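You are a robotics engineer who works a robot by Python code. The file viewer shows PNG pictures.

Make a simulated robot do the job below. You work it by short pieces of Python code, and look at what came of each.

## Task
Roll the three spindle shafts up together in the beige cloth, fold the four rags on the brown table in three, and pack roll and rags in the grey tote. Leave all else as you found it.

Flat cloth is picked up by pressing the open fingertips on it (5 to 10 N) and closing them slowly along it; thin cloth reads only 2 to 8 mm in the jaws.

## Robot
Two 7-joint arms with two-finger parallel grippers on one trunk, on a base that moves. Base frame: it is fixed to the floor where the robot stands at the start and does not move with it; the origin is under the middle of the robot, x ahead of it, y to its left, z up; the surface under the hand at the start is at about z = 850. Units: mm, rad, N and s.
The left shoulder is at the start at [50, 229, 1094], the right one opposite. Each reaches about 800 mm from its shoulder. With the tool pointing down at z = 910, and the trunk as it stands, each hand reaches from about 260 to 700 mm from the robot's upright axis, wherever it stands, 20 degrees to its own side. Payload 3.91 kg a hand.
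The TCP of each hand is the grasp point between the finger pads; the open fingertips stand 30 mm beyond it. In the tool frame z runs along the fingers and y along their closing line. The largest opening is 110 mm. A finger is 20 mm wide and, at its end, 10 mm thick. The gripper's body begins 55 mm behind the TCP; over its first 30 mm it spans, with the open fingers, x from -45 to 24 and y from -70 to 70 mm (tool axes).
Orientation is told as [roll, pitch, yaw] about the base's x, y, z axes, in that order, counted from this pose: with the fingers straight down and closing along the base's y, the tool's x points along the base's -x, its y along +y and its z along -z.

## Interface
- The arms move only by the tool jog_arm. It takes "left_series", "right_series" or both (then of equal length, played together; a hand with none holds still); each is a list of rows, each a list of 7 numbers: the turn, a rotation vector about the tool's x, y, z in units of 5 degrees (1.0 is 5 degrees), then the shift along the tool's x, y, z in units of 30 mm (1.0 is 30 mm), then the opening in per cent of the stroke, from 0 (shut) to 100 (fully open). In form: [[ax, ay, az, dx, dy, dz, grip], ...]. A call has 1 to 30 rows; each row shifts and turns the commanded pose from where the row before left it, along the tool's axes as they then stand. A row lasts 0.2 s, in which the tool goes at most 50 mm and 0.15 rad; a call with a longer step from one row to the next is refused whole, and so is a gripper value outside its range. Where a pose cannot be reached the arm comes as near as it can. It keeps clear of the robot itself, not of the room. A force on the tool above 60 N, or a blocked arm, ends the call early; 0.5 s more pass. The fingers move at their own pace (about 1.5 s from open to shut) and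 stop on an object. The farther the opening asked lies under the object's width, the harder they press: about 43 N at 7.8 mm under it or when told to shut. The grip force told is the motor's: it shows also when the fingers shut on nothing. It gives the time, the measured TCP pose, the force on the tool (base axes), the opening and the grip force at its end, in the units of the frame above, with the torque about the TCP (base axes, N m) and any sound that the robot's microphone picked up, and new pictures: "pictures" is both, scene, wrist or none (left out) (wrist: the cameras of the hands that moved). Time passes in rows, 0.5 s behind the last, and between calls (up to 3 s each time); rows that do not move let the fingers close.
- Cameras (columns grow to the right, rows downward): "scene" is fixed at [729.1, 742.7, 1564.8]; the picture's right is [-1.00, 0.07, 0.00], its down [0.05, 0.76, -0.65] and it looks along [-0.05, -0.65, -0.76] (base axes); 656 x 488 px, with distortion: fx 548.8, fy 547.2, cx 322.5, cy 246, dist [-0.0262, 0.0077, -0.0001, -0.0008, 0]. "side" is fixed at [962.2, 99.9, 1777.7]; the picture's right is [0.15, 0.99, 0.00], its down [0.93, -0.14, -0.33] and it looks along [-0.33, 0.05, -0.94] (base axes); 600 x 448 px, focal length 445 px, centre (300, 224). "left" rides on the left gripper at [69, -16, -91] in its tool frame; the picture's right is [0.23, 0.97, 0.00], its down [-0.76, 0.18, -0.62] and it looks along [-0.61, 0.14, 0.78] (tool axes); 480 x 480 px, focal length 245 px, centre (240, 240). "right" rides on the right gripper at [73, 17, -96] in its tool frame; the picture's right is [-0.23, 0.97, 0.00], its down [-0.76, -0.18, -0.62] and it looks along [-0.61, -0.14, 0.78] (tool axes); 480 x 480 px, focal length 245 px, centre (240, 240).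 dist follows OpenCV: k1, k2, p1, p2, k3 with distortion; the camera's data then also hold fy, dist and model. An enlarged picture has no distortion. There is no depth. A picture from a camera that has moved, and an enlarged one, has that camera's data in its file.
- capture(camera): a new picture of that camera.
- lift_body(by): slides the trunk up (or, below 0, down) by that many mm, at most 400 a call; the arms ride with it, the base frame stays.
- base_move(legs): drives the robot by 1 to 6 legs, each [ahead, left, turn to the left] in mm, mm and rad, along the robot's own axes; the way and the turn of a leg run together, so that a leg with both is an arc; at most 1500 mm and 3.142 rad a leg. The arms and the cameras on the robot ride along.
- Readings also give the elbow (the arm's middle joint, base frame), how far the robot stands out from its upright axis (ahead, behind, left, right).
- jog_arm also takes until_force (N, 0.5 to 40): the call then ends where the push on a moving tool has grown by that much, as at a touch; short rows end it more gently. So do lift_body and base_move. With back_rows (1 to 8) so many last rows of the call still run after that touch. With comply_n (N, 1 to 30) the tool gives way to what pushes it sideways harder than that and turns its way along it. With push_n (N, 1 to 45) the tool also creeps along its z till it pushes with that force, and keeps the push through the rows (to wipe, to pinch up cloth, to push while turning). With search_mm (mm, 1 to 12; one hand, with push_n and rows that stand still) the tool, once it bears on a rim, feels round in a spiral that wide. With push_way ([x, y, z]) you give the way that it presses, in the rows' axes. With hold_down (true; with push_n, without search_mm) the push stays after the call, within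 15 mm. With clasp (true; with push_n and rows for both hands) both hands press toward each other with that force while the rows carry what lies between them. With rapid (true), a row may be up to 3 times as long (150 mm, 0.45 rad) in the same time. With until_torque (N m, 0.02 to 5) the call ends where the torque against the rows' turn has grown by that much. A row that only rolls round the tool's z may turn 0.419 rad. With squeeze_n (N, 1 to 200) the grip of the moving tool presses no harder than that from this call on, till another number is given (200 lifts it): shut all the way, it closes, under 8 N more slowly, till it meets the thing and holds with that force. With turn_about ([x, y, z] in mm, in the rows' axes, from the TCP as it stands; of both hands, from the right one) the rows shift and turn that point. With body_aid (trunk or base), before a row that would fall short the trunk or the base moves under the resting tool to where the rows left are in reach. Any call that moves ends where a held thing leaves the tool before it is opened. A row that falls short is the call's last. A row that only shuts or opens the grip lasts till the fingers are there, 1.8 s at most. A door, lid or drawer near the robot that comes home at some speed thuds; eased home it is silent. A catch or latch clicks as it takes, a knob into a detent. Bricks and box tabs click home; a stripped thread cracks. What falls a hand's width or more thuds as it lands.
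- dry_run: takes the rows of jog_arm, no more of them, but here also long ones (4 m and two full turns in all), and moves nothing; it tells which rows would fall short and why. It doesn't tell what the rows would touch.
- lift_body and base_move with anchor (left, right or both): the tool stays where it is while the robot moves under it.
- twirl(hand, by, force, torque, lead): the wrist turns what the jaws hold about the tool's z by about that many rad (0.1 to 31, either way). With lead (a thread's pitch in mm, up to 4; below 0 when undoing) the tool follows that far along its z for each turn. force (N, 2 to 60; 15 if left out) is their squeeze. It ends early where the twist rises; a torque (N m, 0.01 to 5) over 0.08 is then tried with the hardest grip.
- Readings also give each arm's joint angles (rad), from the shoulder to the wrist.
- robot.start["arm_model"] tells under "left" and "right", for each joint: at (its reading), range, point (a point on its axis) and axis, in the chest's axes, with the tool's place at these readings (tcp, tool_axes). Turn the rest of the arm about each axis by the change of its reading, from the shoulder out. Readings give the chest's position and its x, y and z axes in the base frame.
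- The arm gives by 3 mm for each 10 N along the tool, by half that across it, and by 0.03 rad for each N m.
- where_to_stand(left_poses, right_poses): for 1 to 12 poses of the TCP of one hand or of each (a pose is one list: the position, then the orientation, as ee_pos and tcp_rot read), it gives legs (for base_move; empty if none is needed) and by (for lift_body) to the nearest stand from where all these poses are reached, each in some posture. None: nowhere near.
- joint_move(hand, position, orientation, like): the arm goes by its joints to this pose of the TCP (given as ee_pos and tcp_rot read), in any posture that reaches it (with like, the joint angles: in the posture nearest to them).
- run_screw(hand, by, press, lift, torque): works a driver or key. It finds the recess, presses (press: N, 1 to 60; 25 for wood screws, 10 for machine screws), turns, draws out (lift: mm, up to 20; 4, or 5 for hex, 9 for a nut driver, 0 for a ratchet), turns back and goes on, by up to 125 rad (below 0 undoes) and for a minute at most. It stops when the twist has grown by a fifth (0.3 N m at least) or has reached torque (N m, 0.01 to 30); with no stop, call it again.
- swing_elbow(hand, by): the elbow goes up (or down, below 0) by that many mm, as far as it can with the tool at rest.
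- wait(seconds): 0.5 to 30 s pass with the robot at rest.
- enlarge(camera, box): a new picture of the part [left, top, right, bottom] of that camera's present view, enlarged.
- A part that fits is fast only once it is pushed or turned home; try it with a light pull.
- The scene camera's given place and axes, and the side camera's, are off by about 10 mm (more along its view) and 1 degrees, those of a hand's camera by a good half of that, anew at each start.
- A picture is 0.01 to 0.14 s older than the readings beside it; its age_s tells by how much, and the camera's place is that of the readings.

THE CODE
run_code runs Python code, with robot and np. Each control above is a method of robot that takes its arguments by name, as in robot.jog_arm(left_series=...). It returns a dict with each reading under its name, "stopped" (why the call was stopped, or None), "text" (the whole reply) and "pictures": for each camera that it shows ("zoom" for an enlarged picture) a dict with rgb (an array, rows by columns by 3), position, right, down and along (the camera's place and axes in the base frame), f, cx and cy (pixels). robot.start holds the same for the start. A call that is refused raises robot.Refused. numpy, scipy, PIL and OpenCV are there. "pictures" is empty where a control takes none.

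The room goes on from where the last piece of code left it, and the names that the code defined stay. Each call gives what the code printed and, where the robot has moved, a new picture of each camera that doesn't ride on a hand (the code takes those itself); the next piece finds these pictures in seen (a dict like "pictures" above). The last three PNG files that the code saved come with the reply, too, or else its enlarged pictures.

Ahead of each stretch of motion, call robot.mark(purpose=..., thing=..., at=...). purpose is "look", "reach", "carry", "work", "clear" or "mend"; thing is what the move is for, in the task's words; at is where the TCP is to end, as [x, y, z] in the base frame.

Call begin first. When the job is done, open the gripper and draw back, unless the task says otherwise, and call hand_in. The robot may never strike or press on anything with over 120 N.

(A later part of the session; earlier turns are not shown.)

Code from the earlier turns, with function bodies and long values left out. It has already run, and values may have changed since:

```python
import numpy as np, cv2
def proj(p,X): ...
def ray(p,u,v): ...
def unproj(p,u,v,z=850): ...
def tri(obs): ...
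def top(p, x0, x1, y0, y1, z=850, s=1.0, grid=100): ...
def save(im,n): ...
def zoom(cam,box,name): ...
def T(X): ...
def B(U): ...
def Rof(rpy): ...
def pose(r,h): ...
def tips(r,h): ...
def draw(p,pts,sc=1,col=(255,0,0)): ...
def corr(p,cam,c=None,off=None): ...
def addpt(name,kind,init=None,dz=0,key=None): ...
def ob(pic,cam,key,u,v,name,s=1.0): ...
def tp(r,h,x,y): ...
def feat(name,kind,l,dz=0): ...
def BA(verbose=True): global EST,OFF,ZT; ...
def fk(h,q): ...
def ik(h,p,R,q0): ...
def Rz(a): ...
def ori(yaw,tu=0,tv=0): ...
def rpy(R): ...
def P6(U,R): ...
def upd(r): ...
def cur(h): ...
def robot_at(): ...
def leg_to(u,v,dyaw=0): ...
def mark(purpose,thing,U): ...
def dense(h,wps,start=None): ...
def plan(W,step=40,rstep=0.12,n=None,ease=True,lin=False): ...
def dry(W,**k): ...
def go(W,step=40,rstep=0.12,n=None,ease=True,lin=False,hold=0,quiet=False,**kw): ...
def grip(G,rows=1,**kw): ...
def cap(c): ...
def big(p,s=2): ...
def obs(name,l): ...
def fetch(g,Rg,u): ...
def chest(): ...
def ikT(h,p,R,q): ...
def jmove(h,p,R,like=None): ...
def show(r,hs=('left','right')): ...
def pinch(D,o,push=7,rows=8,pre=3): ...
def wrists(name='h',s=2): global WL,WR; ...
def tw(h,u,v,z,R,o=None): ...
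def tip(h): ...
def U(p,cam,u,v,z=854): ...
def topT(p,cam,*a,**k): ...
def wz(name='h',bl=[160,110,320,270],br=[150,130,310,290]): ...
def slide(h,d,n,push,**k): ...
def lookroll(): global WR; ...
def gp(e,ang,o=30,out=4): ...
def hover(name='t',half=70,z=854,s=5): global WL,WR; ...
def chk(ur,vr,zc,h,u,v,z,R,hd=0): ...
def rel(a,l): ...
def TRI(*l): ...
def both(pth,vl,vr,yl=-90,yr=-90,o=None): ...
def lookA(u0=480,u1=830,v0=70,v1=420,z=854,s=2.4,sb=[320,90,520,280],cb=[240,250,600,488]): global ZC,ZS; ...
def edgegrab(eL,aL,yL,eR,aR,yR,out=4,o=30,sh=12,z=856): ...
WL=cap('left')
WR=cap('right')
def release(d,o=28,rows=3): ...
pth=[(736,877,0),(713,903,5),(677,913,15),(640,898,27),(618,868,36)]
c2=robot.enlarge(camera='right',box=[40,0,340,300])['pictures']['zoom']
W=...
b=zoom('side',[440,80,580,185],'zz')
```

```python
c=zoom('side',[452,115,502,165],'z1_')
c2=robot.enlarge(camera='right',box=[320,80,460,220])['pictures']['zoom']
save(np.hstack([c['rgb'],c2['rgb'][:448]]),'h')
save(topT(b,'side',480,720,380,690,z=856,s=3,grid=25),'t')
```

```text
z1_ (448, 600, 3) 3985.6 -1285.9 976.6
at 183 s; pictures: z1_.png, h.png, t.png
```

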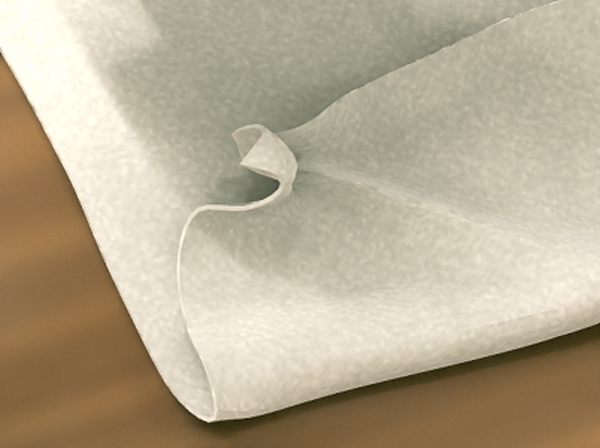

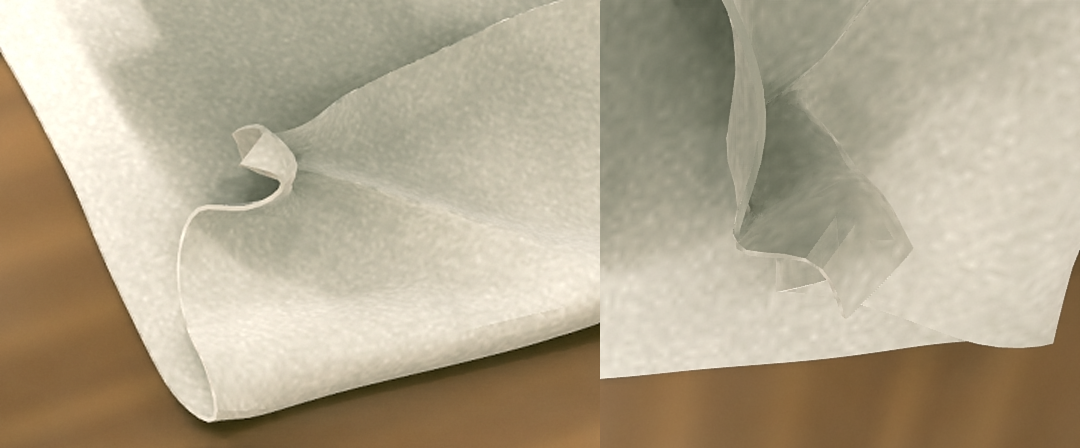

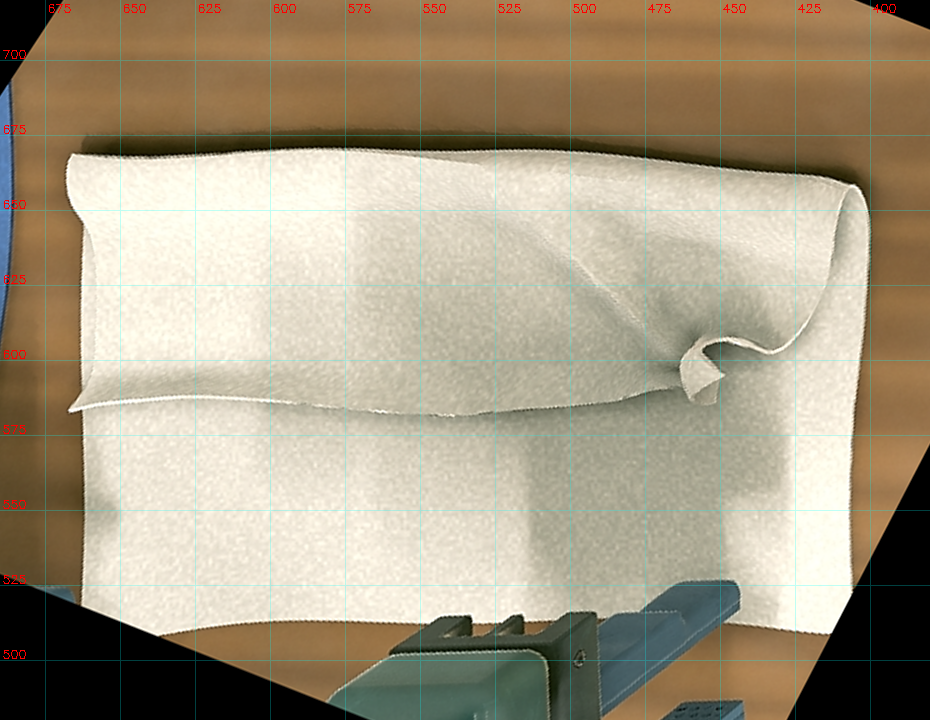

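```python
sp={'a':(241,163),'b':(233,135),'c':(258,125),'d':(297,162),'e':(280,182),'f':(198,209),'g':(265,133)}
rp={'A':(247,317),'B':(178,292),'C':(313,248),'D':(135,237),'E':(190,88),'F':(228,282)}
for k,v in sp.items():
    for k2,v2 in rp.items():
        X,e=TRI((c,'side',*v),(c2,'right',*v2)); m=np.abs(e[0]).max()
        if m<14: print(k,k2,X,e)
c3=robot.enlarge(camera='right',box=[340,115,420,195])['pictures']['zoom']; save(big(c3),'h')
```

```text
a A [606.1 431.1 885.3] [array([-0.4, -0.1]), array([ 0.6, -0.4])]
a B [600.9 434.7 877. ] [array([-9.4, -4. ]), array([ 14.7, -11.1])]
a D [597.1 441.  867. ] [array([-8.7, -3.7]), array([ 12.9, -10.6])]
a F [604.4 434.7 880.2] [array([1.8, 0.7]), array([-2.9,  2.2])]
b A [601.6 432.  889.7] [array([8.7, 3.3]), array([-14.6,  10.6])]
b B [596.6 435.5 881.6] [array([-0.2, -0.1]), array([ 0.3, -0.2])]
b D [592.9 441.6 872. ] [array([0.5, 0.2]), array([-0.8,  0.6])]
b F [600.  435.5 884.8] [array([10.8,  4. ]), array([-17.7,  13.4])]
c A [601.3 435.4 893.4] [array([0.2, 0.1]), array([-0.4,  0.3])]
c B [596.4 438.8 885.7] [array([-8.3, -3.5]), array([ 13.8, -10.4])]
c D [592.8 444.7 876.5] [array([-7.7, -3.2]), array([12. , -9.9])]
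c F [599.8 438.8 888.7] [array([2.2, 0.8]), array([-3.8,  2.9])]
d C [612.  442.2 888.4] [array([-1.9, -0.6]), array([ 3.3, -2.5])]
d E [602.5 459.6 862.4] [array([2.4, 0.7]), array([-3.6,  3.4])]
e C [614.3 439.2 883.5] [array([2.2, 0.6]), array([-3.7,  2.8])]
e E [604.5 457.3 856.3] [array([6.6, 1.9]), array([-9.5,  9.1])]
f A [610.9 423.3 873.4] [array([8.4, 3.2]), array([-12.6,   9.1])]
f B [605.3 427.2 864.1] [array([-1.6, -0.7]), array([ 2.3, -1.7])]
f D [601.2 434.  853. ] [array([-0.8, -0.3]), array([ 1.1, -0.9])]
f F [609.1 427.2 867.8] [array([10.7,  4.1]), array([-15.6,  11.9])]
g A [602.8 435.6 892.6] [array([-4.4, -1.7]), array([ 7.6, -5.4])]
g B [597.9 439.  884.8] [array([-12.9,  -5.4]), array([ 21.4, -16.1])]
g D [594.2 445.1 875.5] [array([-12.2,  -5.1]), array([ 19.2, -15.7])]
g F [601.2 439.  887.8] [array([-2.3, -0.9]), array([ 4., -3.])]
at 183 s; pictures: h.png
```

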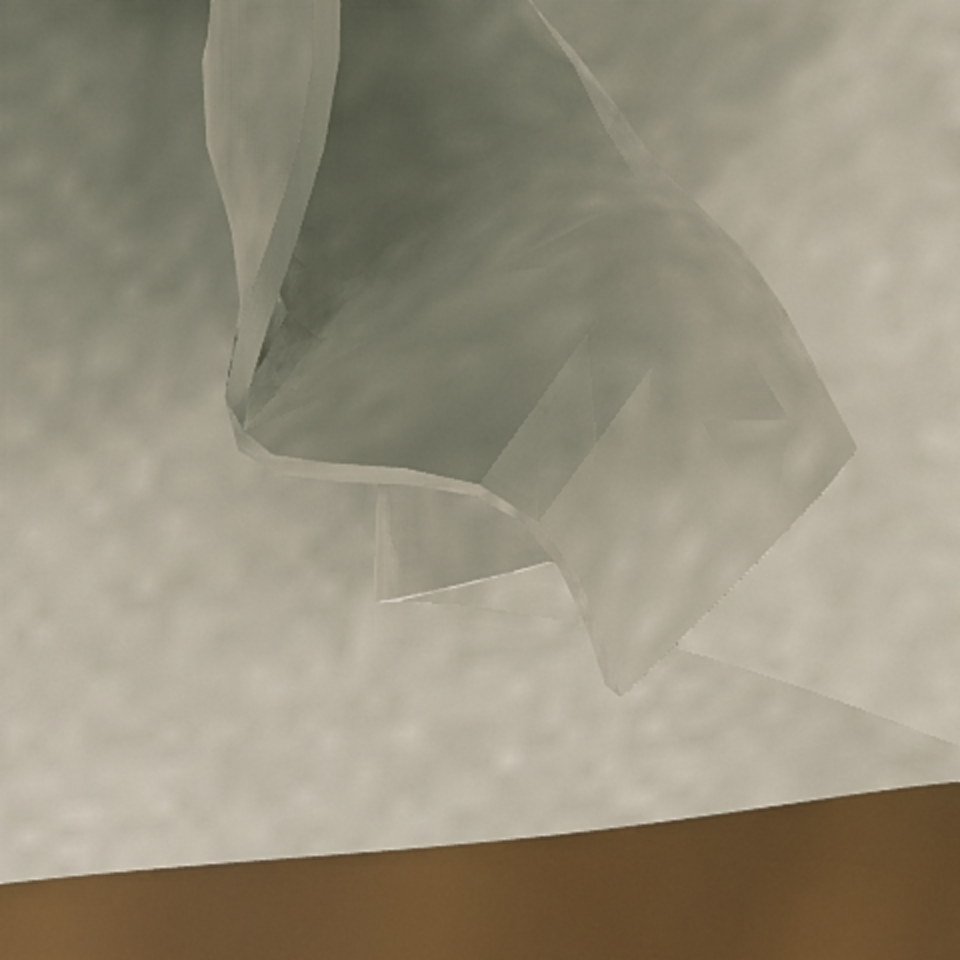

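```python
mark('mend','white rag',[598,400,888])
W={'left':[tw('left',570,641,892,ori(-88),20),tw('left',612,641,880,ori(-88),12),tw('left',614,641,864,ori(-88),10)],
   'right':[tw('right',565,460,895,ori(-88),14),tw('right',600,474,884,ori(-88),5),tw('right',601,476,864,ori(-88),4)]}
dry(W,step=20)
r=go(W,step=20)
r=go({'left':[tw('left',614,641,850,ori(-88))]},step=3,ease=False,until_force=3)
r=go({'right':[tw('right',601,468,858.5,ori(-88)),tw('right',598,430,858,ori(-88)),tw('right',594,398,858,ori(-88)),tw('right',585,396,885,ori(-88))]},step=10)
c=zoom('side',[440,100,540,175],'zz'); WR=cap('right'); save(big(WR),'h')
```

```text
9 rows: every row is in reach
t=185.5 stopped=None
 left: [613.6 652.8 888.6] yaw -87.8 tu -0.3 tv -0.0 F [ 0.2 -0.   0.2] open 9.2 gf 0.2 elbow [ 404.3  855.6 1148. ]
 right: [600.9 475.7 892.9] yaw -87.9 tu -0.3 tv 0.3 F [-0.   0.4  0.5] open 3.2 gf 0.1 elbow [ 567.9  190.1 1172.9] 
t=186.9 stopped=stopped in row 5 (left hand): the force on the tool changed by as much as was asked; the commanded pose now lies on the row's line, as far along as the tool got
 left: [613.3 651.8 882.7] yaw -88.3 tu 0.1 tv -0.1 F [ 0.2 -0.1  1. ] open 9.2 gf 0.1 elbow [ 404.7  856.6 1145.1] 
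t=190.1 stopped=None
 right: [585.5 395.9 915.3] yaw -87.9 tu 0.2 tv 0.1 F [0.8 0.2 0.1] open 3.2 gf 0.0 elbow [ 547.9  108.8 1185.9] 
zz (448, 600, 3) 2657.1 -834.9 740.7
at 190 s; pictures: scene, side, zz.png, h.png
```

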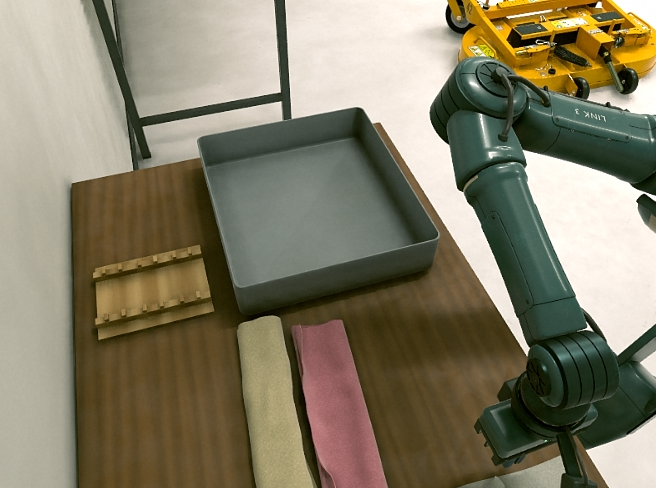

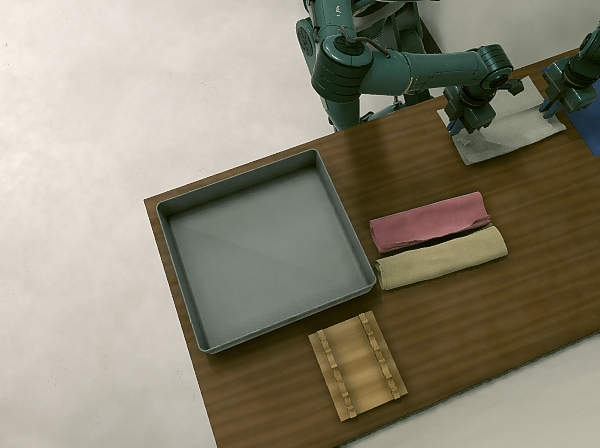

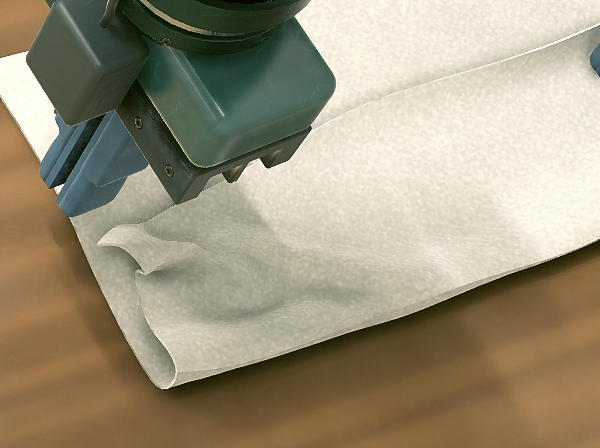

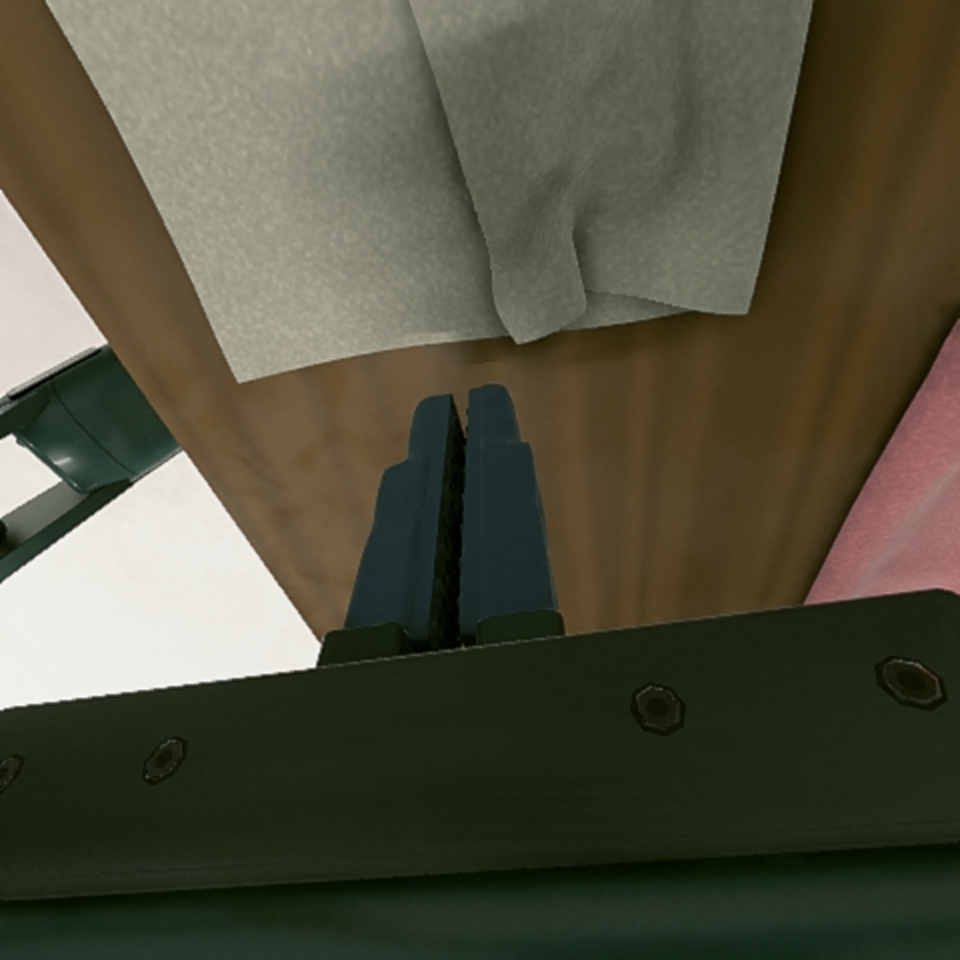

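```python
mark('reach','white rag',[519,431,884])
W={'left':[tw('left',610,641,880,ori(-88),12),tw('left',560,641,888,ori(-84),22),tw('left',519,641,885,ori(-80),30)],
   'right':[tw('right',572,402,886,ori(-88),10),tw('right',545,418,886,ori(-90),22),tw('right',520,431,885,ori(-93),30)]}
r=go(W,step=22)
hover('t'); b=zoom('side',[440,80,580,185],'zz'); save(topT(b,'side',480,720,380,690,z=856,s=3,grid=25),'h')
```

```text
t=192.6 stopped=None
 left: [517.7 651.8 909.1] yaw -79.8 tu -0.2 tv 0.4 F [ 0.4 -0.1  0.1] open 30.2 gf 0.2 elbow [ 357.2  895.2 1165.9]
 right: [519.8 431.6 915.3] yaw -93.0 tu -0.0 tv -0.3 F [0.8 0.2 0.4] open 30.2 gf 0.1 elbow [ 554.2  149.4 1201.1] 
left tip [518.6 641.  884.1]
right tip [519.7 431.5 885.3]
zz (448, 600, 3) 1897.9 -596.0 614.4
at 193 s; pictures: scene, side, t.png, zz.png, h.png
```

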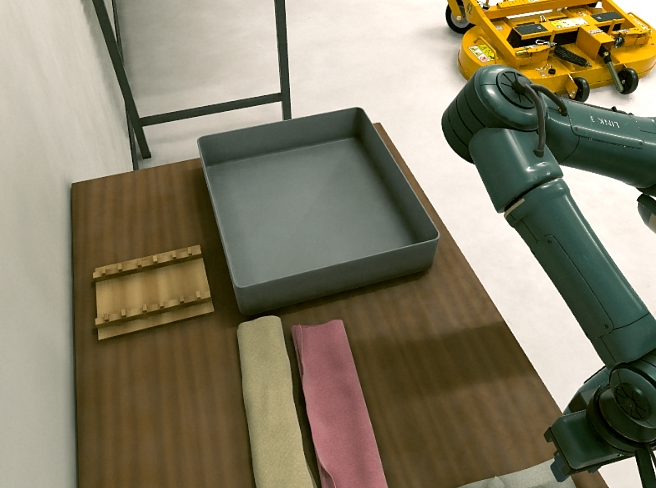

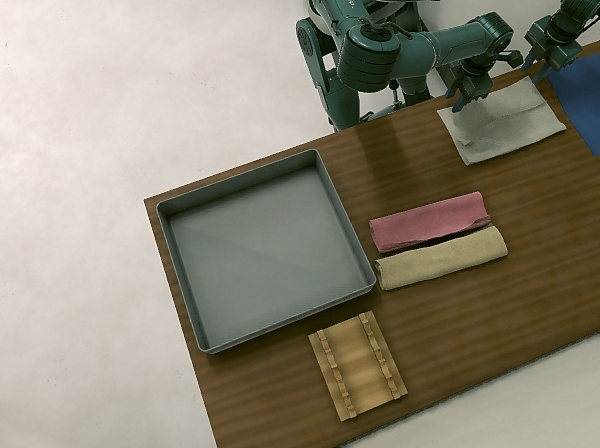

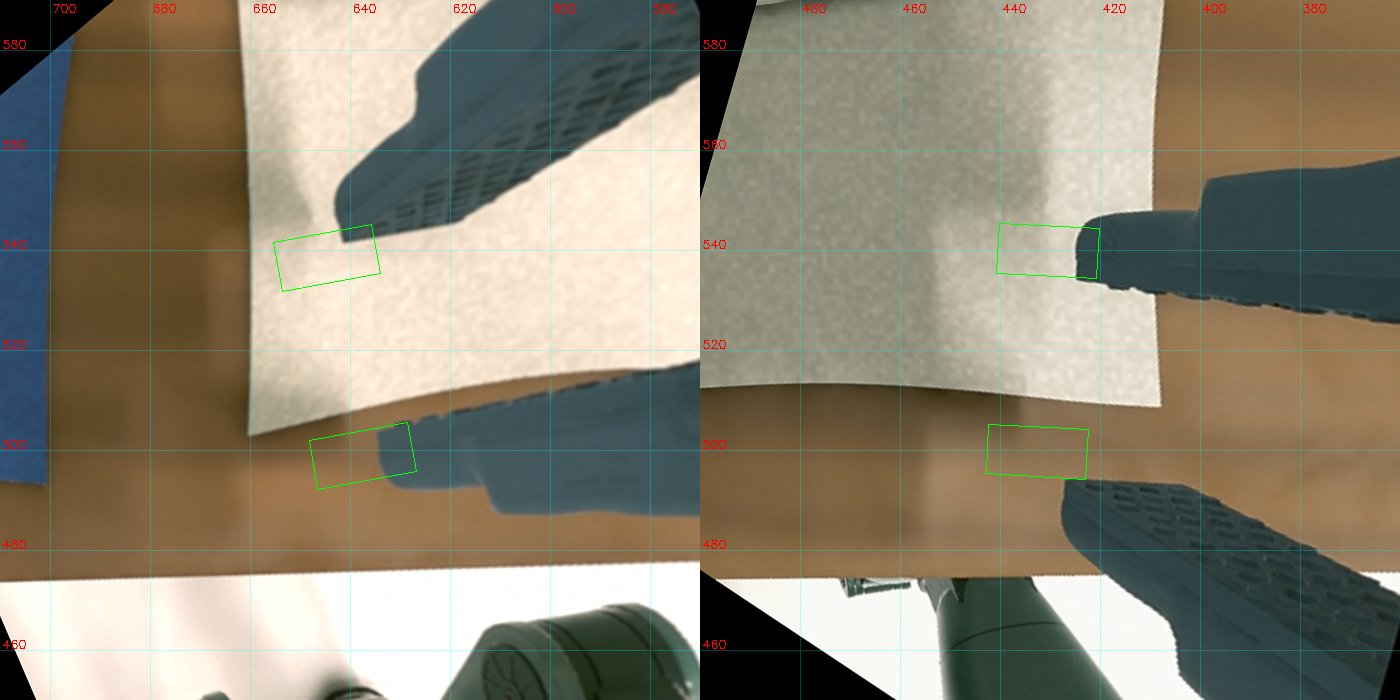

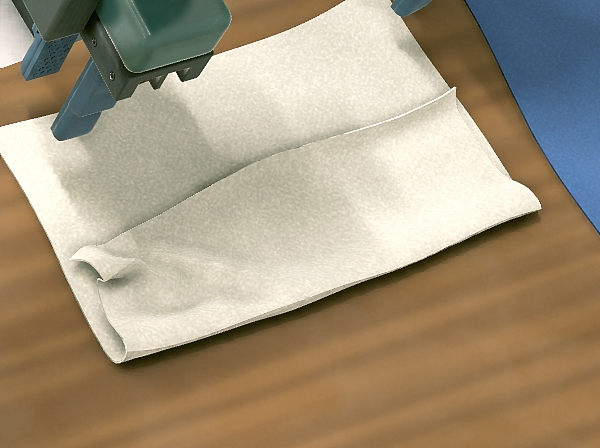

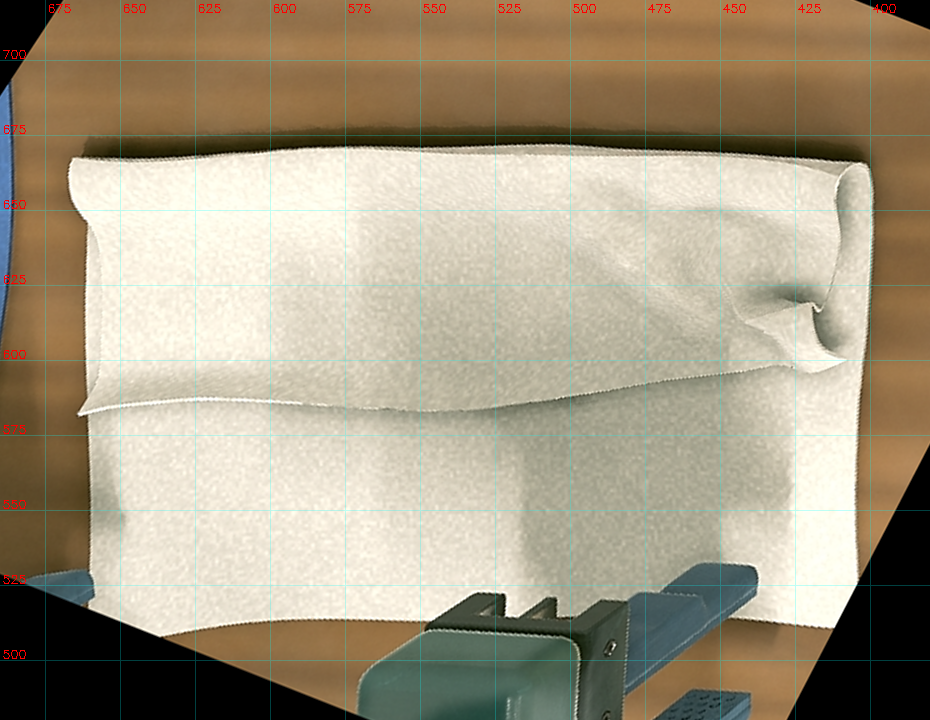

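```python
edgegrab([508.6,635],190,-80,[510.4,433],177,-93,o=23,sh=9.5)
print(tip('left'),tip('right'))
wz(bl=[170,100,310,240])
```

```text
t=196.1 stopped=None
 left: [523.4 648.2 881.3] yaw -80.0 tu 0.4 tv -0.2 F [-1.6 -0.9  6.5] open 0.0 gf 1.3 elbow [ 365.8  892.3 1151. ]
 right: [527.  431.9 883.6] yaw -93.0 tu 0.1 tv 0.4 F [-1.1  0.7  6.7] open 0.0 gf 24.0 elbow [ 561.4  152.8 1182.1] 
[524.7 637.1 856.3] [527.1 432.1 853.6]
at 196 s; pictures: scene, side, h.png
```

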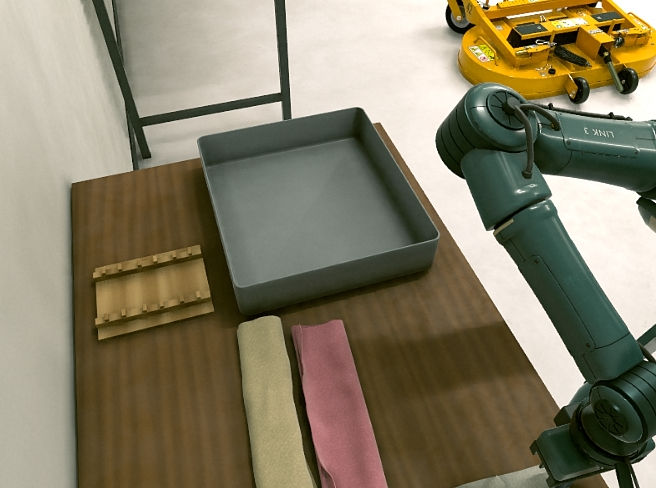

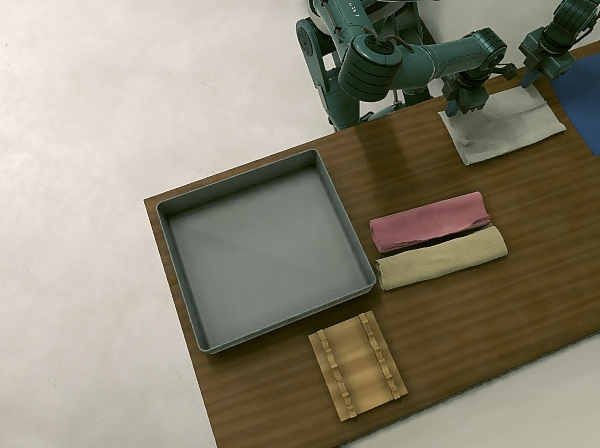

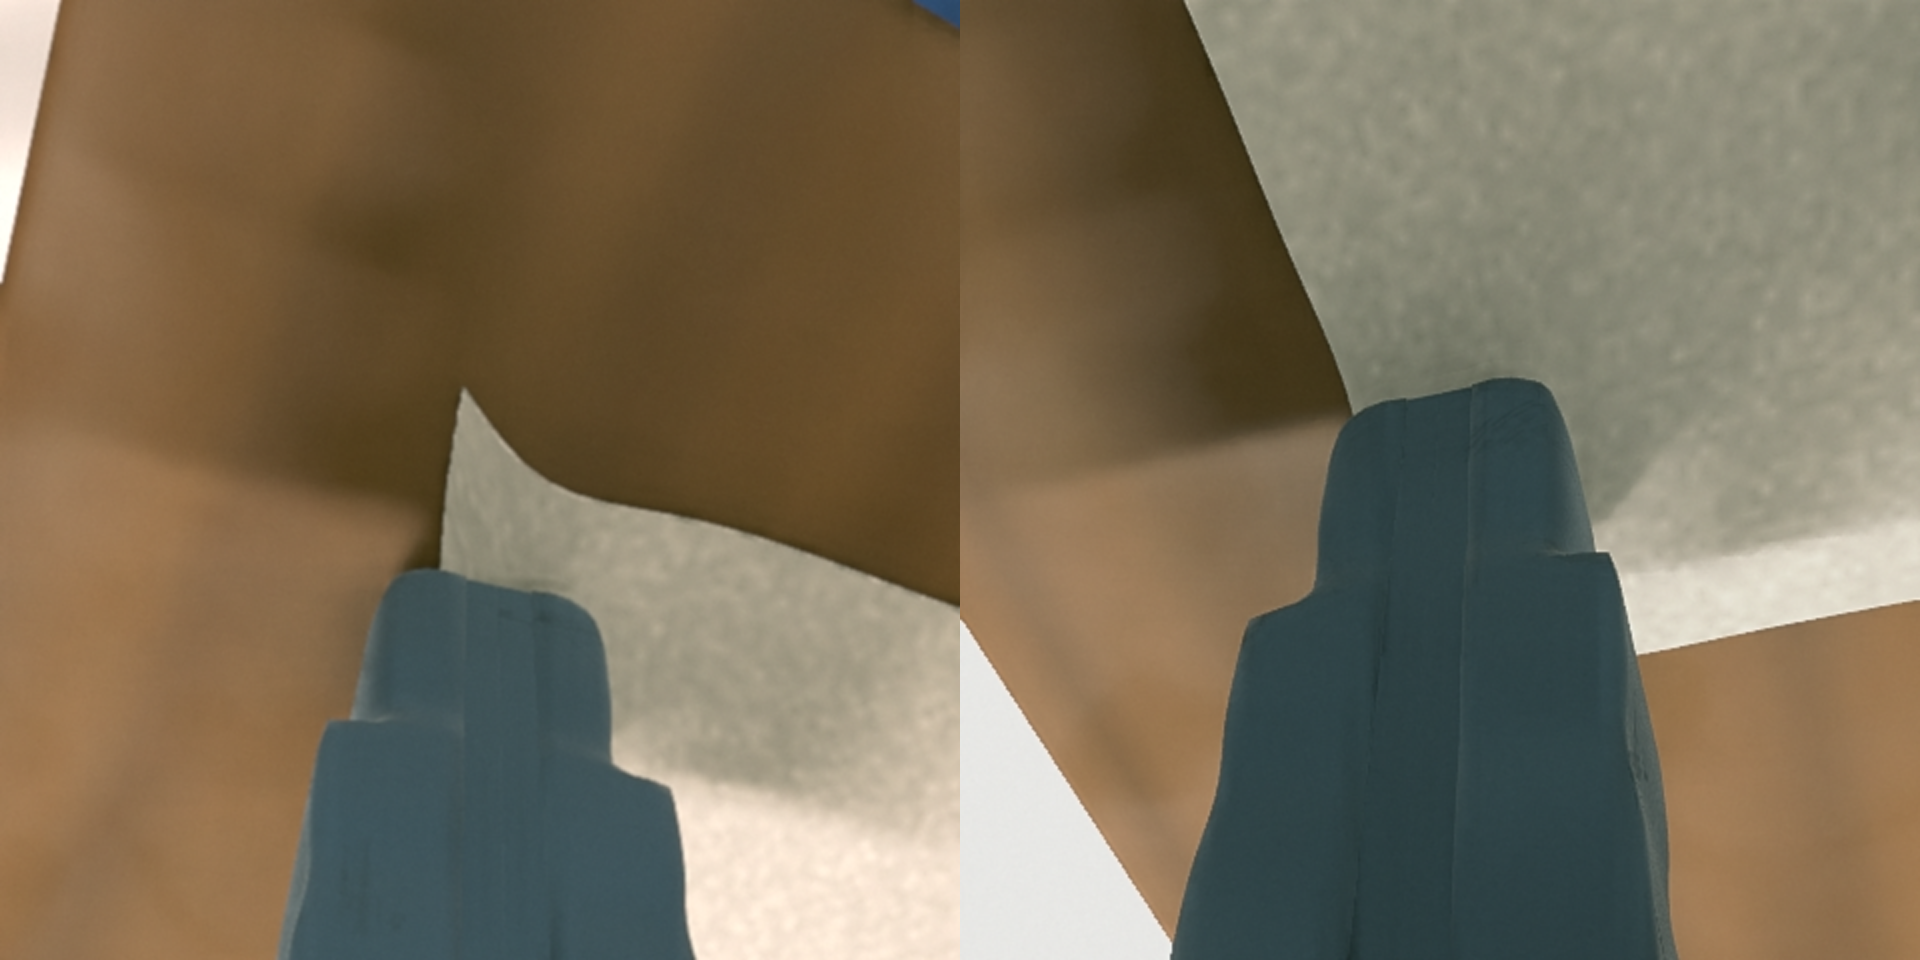

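```python
mark('mend','white rag',[528,433,884])
r=go({'left':[tw('left',525,636,866,ori(-81),0),tw('left',527,636,880,ori(-83),31)],'right':[tw('right',527,433,864,ori(-93),0),tw('right',528,433,880,ori(-92),31)]},step=7)
hover('t'); b=zoom('side',[440,80,580,185],'zz'); save(topT(b,'side',480,720,380,690,z=856,s=3,grid=25),'h')
```

```text
t=197.9 stopped=None
 left: [527.5 648.4 901.9] yaw -82.7 tu -0.1 tv -0.2 F [ 0.3 -0.2 -0.3] open 30.5 gf 0.0 elbow [ 363.5  891.7 1159.1]
 right: [528.4 432.8 906.8] yaw -91.9 tu -0.2 tv -0.1 F [0.5 0.3 0. ] open 30.8 gf 0.1 elbow [ 557.3  149.7 1192.2] 
left tip [528.4 637.3 876.9]
right tip [528.4 432.7 876.8]
zz (448, 600, 3) 1897.9 -596.0 614.4
at 198 s; pictures: scene, side, t.png, zz.png, h.png
```

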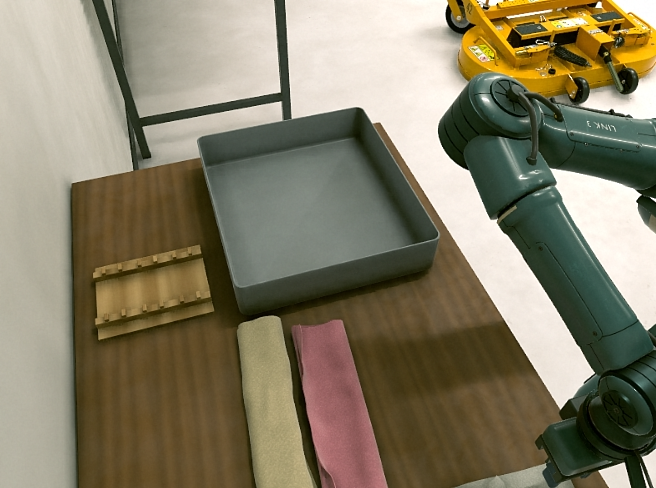

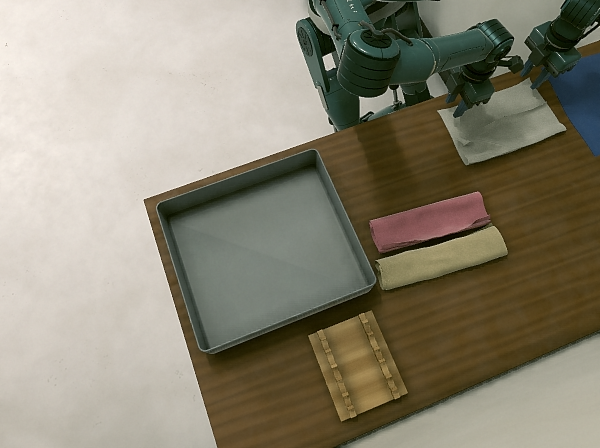

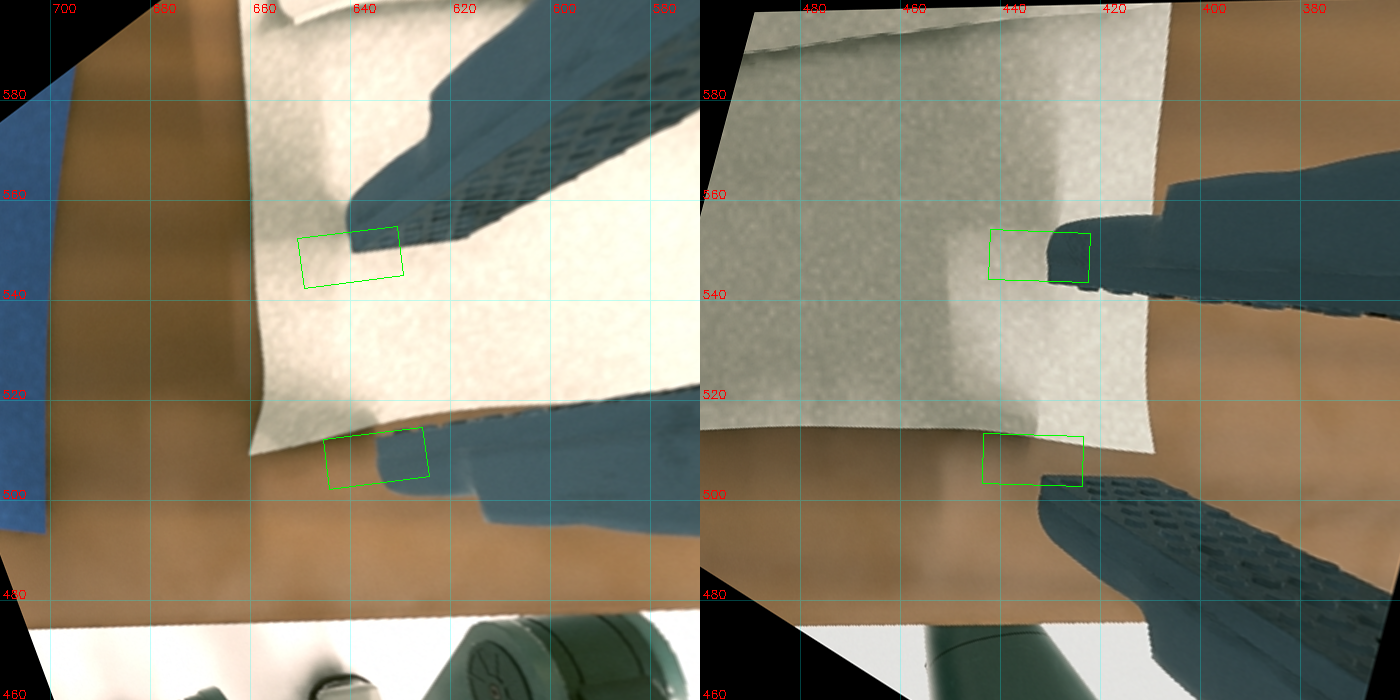

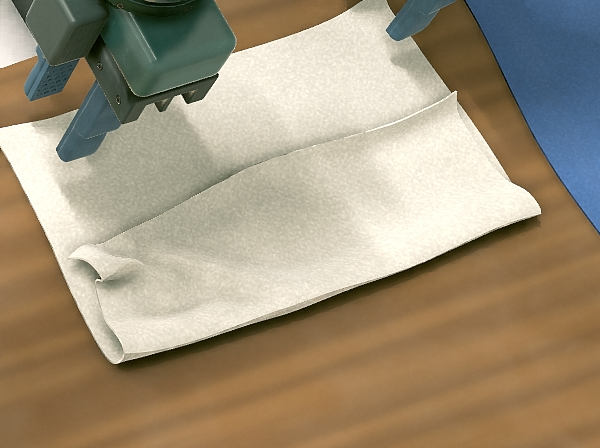

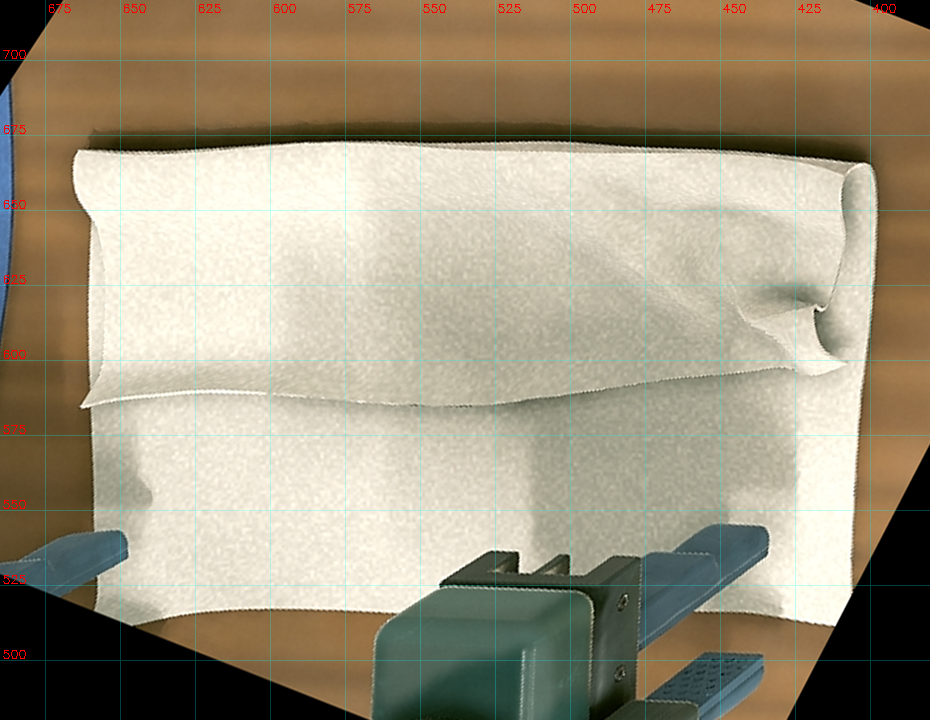

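```python
mark('work','white rag',[535,434,884])
cA,nA=gp([514,634],188,31,4); cB,nB=gp([513,434],177,31,4)
go({'left':[tw('left',*cA,857,ori(-82),31)],'right':[tw('right',*cB,856,ori(-93),31)]},step=12,quiet=True)
pinch({'left':[*(-11*nA),0],'right':[*(-11*nB),0]},31,rows=7,pre=2)
print(tip('left'),tip('right'))
wz(bl=[170,100,310,240])
```

```text
t=201.5 stopped=None
 left: [534.5 646.8 881. ] yaw -82.4 tu -0.2 tv 0.4 F [-1.6 -0.7  6. ] open 2.4 gf 43.5 elbow [ 373.7  886.4 1147. ]
 right: [535.2 433.6 883.2] yaw -92.8 tu -0.2 tv -0.1 F [-1.6  0.8  7.9] open 2.7 gf 15.3 elbow [ 562.5  153.4 1177.9] 
[535.4 636.  856. ] [535.1 433.5 853.2]
at 202 s; pictures: scene, side, h.png
```

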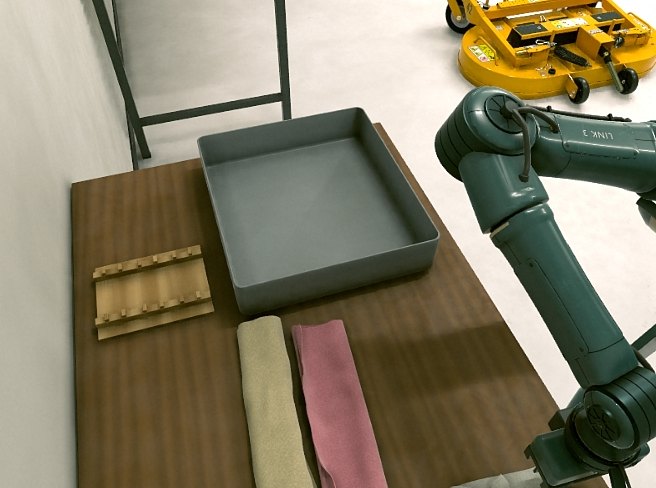

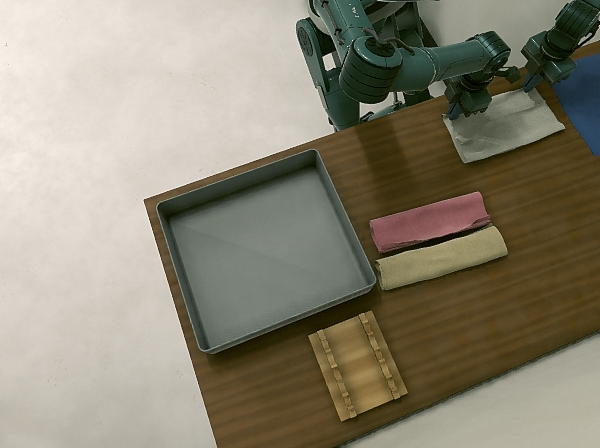

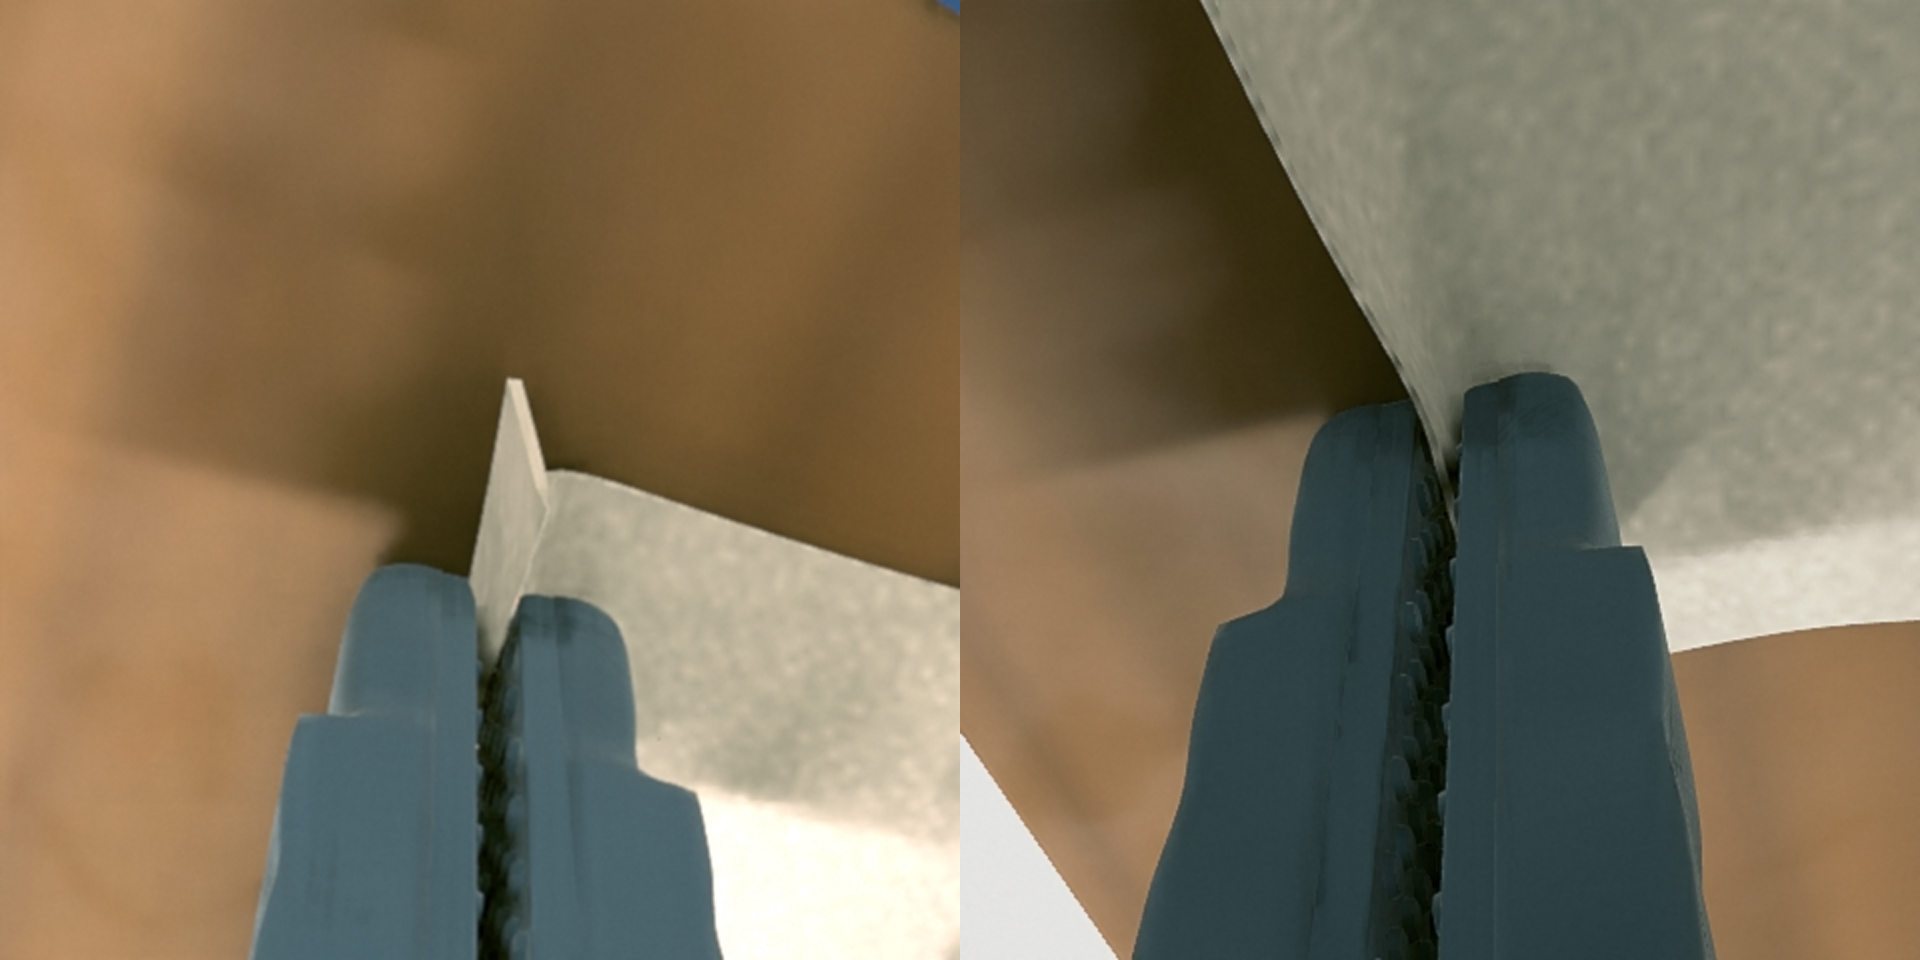

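```python
pth=[(538,876,0),(558,899,-5),(587,907,-14),(618,896,-24),(639,873,-32)]
W={'left':[tw('left',u,636+(u-535)/104*2,z+1,ori(-82-(u-535)/104*12,t)) for u,z,t in pth],'right':[tw('right',u,433.5-(u-535)/104*3,z,ori(-93+(u-535)/104*5,t)) for u,z,t in pth]}
dry(W,step=14,rstep=.09)
r=go(W,step=14,rstep=.09)
mark('clear','white rag',[700,430,925])
release(1)
W={'left':[tw('left',636,639,873,ori(-92,-16)),tw('left',652,640,868,ori(-90,-5)),tw('left',684,641,868,ori(-90,0)),tw('left',705,641,895,ori(-90,0))],
   'right':[tw('right',636,430,873,ori(-90,-16)),tw('right',652,429,868,ori(-90,-5)),tw('right',684,428,868,ori(-90,0)),tw('right',705,428,895,ori(-90,0))]}
r=go(W,step=14,rstep=.1)
wrists(); b=zoom('side',[440,80,580,185],'zz')
```

```text
15 rows: every row is in reach
t=205.0 stopped=None
 left: [654.2 649.8 891.2] yaw -93.0 tu -32.2 tv -0.5 F [ 0.2 -2.7  0.8] open 2.4 gf 42.8 elbow [ 471.3  737.2 1099. ]
 right: [655.9 430.2 895.9] yaw -88.9 tu -32.1 tv 0.4 F [1.3 3.7 0.3] open 2.7 gf 14.9 elbow [ 577.   194.4 1111. ] 
t=206.0 stopped=None
 left: [646.9 650.9 896.4] yaw -93.4 tu -32.3 tv -0.3 F [0.4 0.7 0.4] open 27.8 gf 0.0 elbow [ 468.2  749.5 1104. ]
 right: [647.6 429.1 900.9] yaw -88.4 tu -31.8 tv 0.1 F [ 1.7  0.5 -0.1] open 27.8 gf 0.0 elbow [ 576.5  187.2 1115. ] 
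t=209.0 stopped=None
 left: [703.5 652.3 920.4] yaw -89.8 tu 0.2 tv 0.1 F [ 0.2  0.1 -0.1] open 27.8 gf 0.0 elbow [ 442.5  799.4 1143.1]
 right: [704.9 428.5 925. ] yaw -90.1 tu -0.5 tv -0.2 F [ 0.4  0.3 -0.1] open 27.8 gf 0.0 elbow [ 566.7  168.  1167.1] 
zz (448, 600, 3) 1897.9 -596.0 614.4
at 209 s; pictures: scene, side, h.png, zz.png
```

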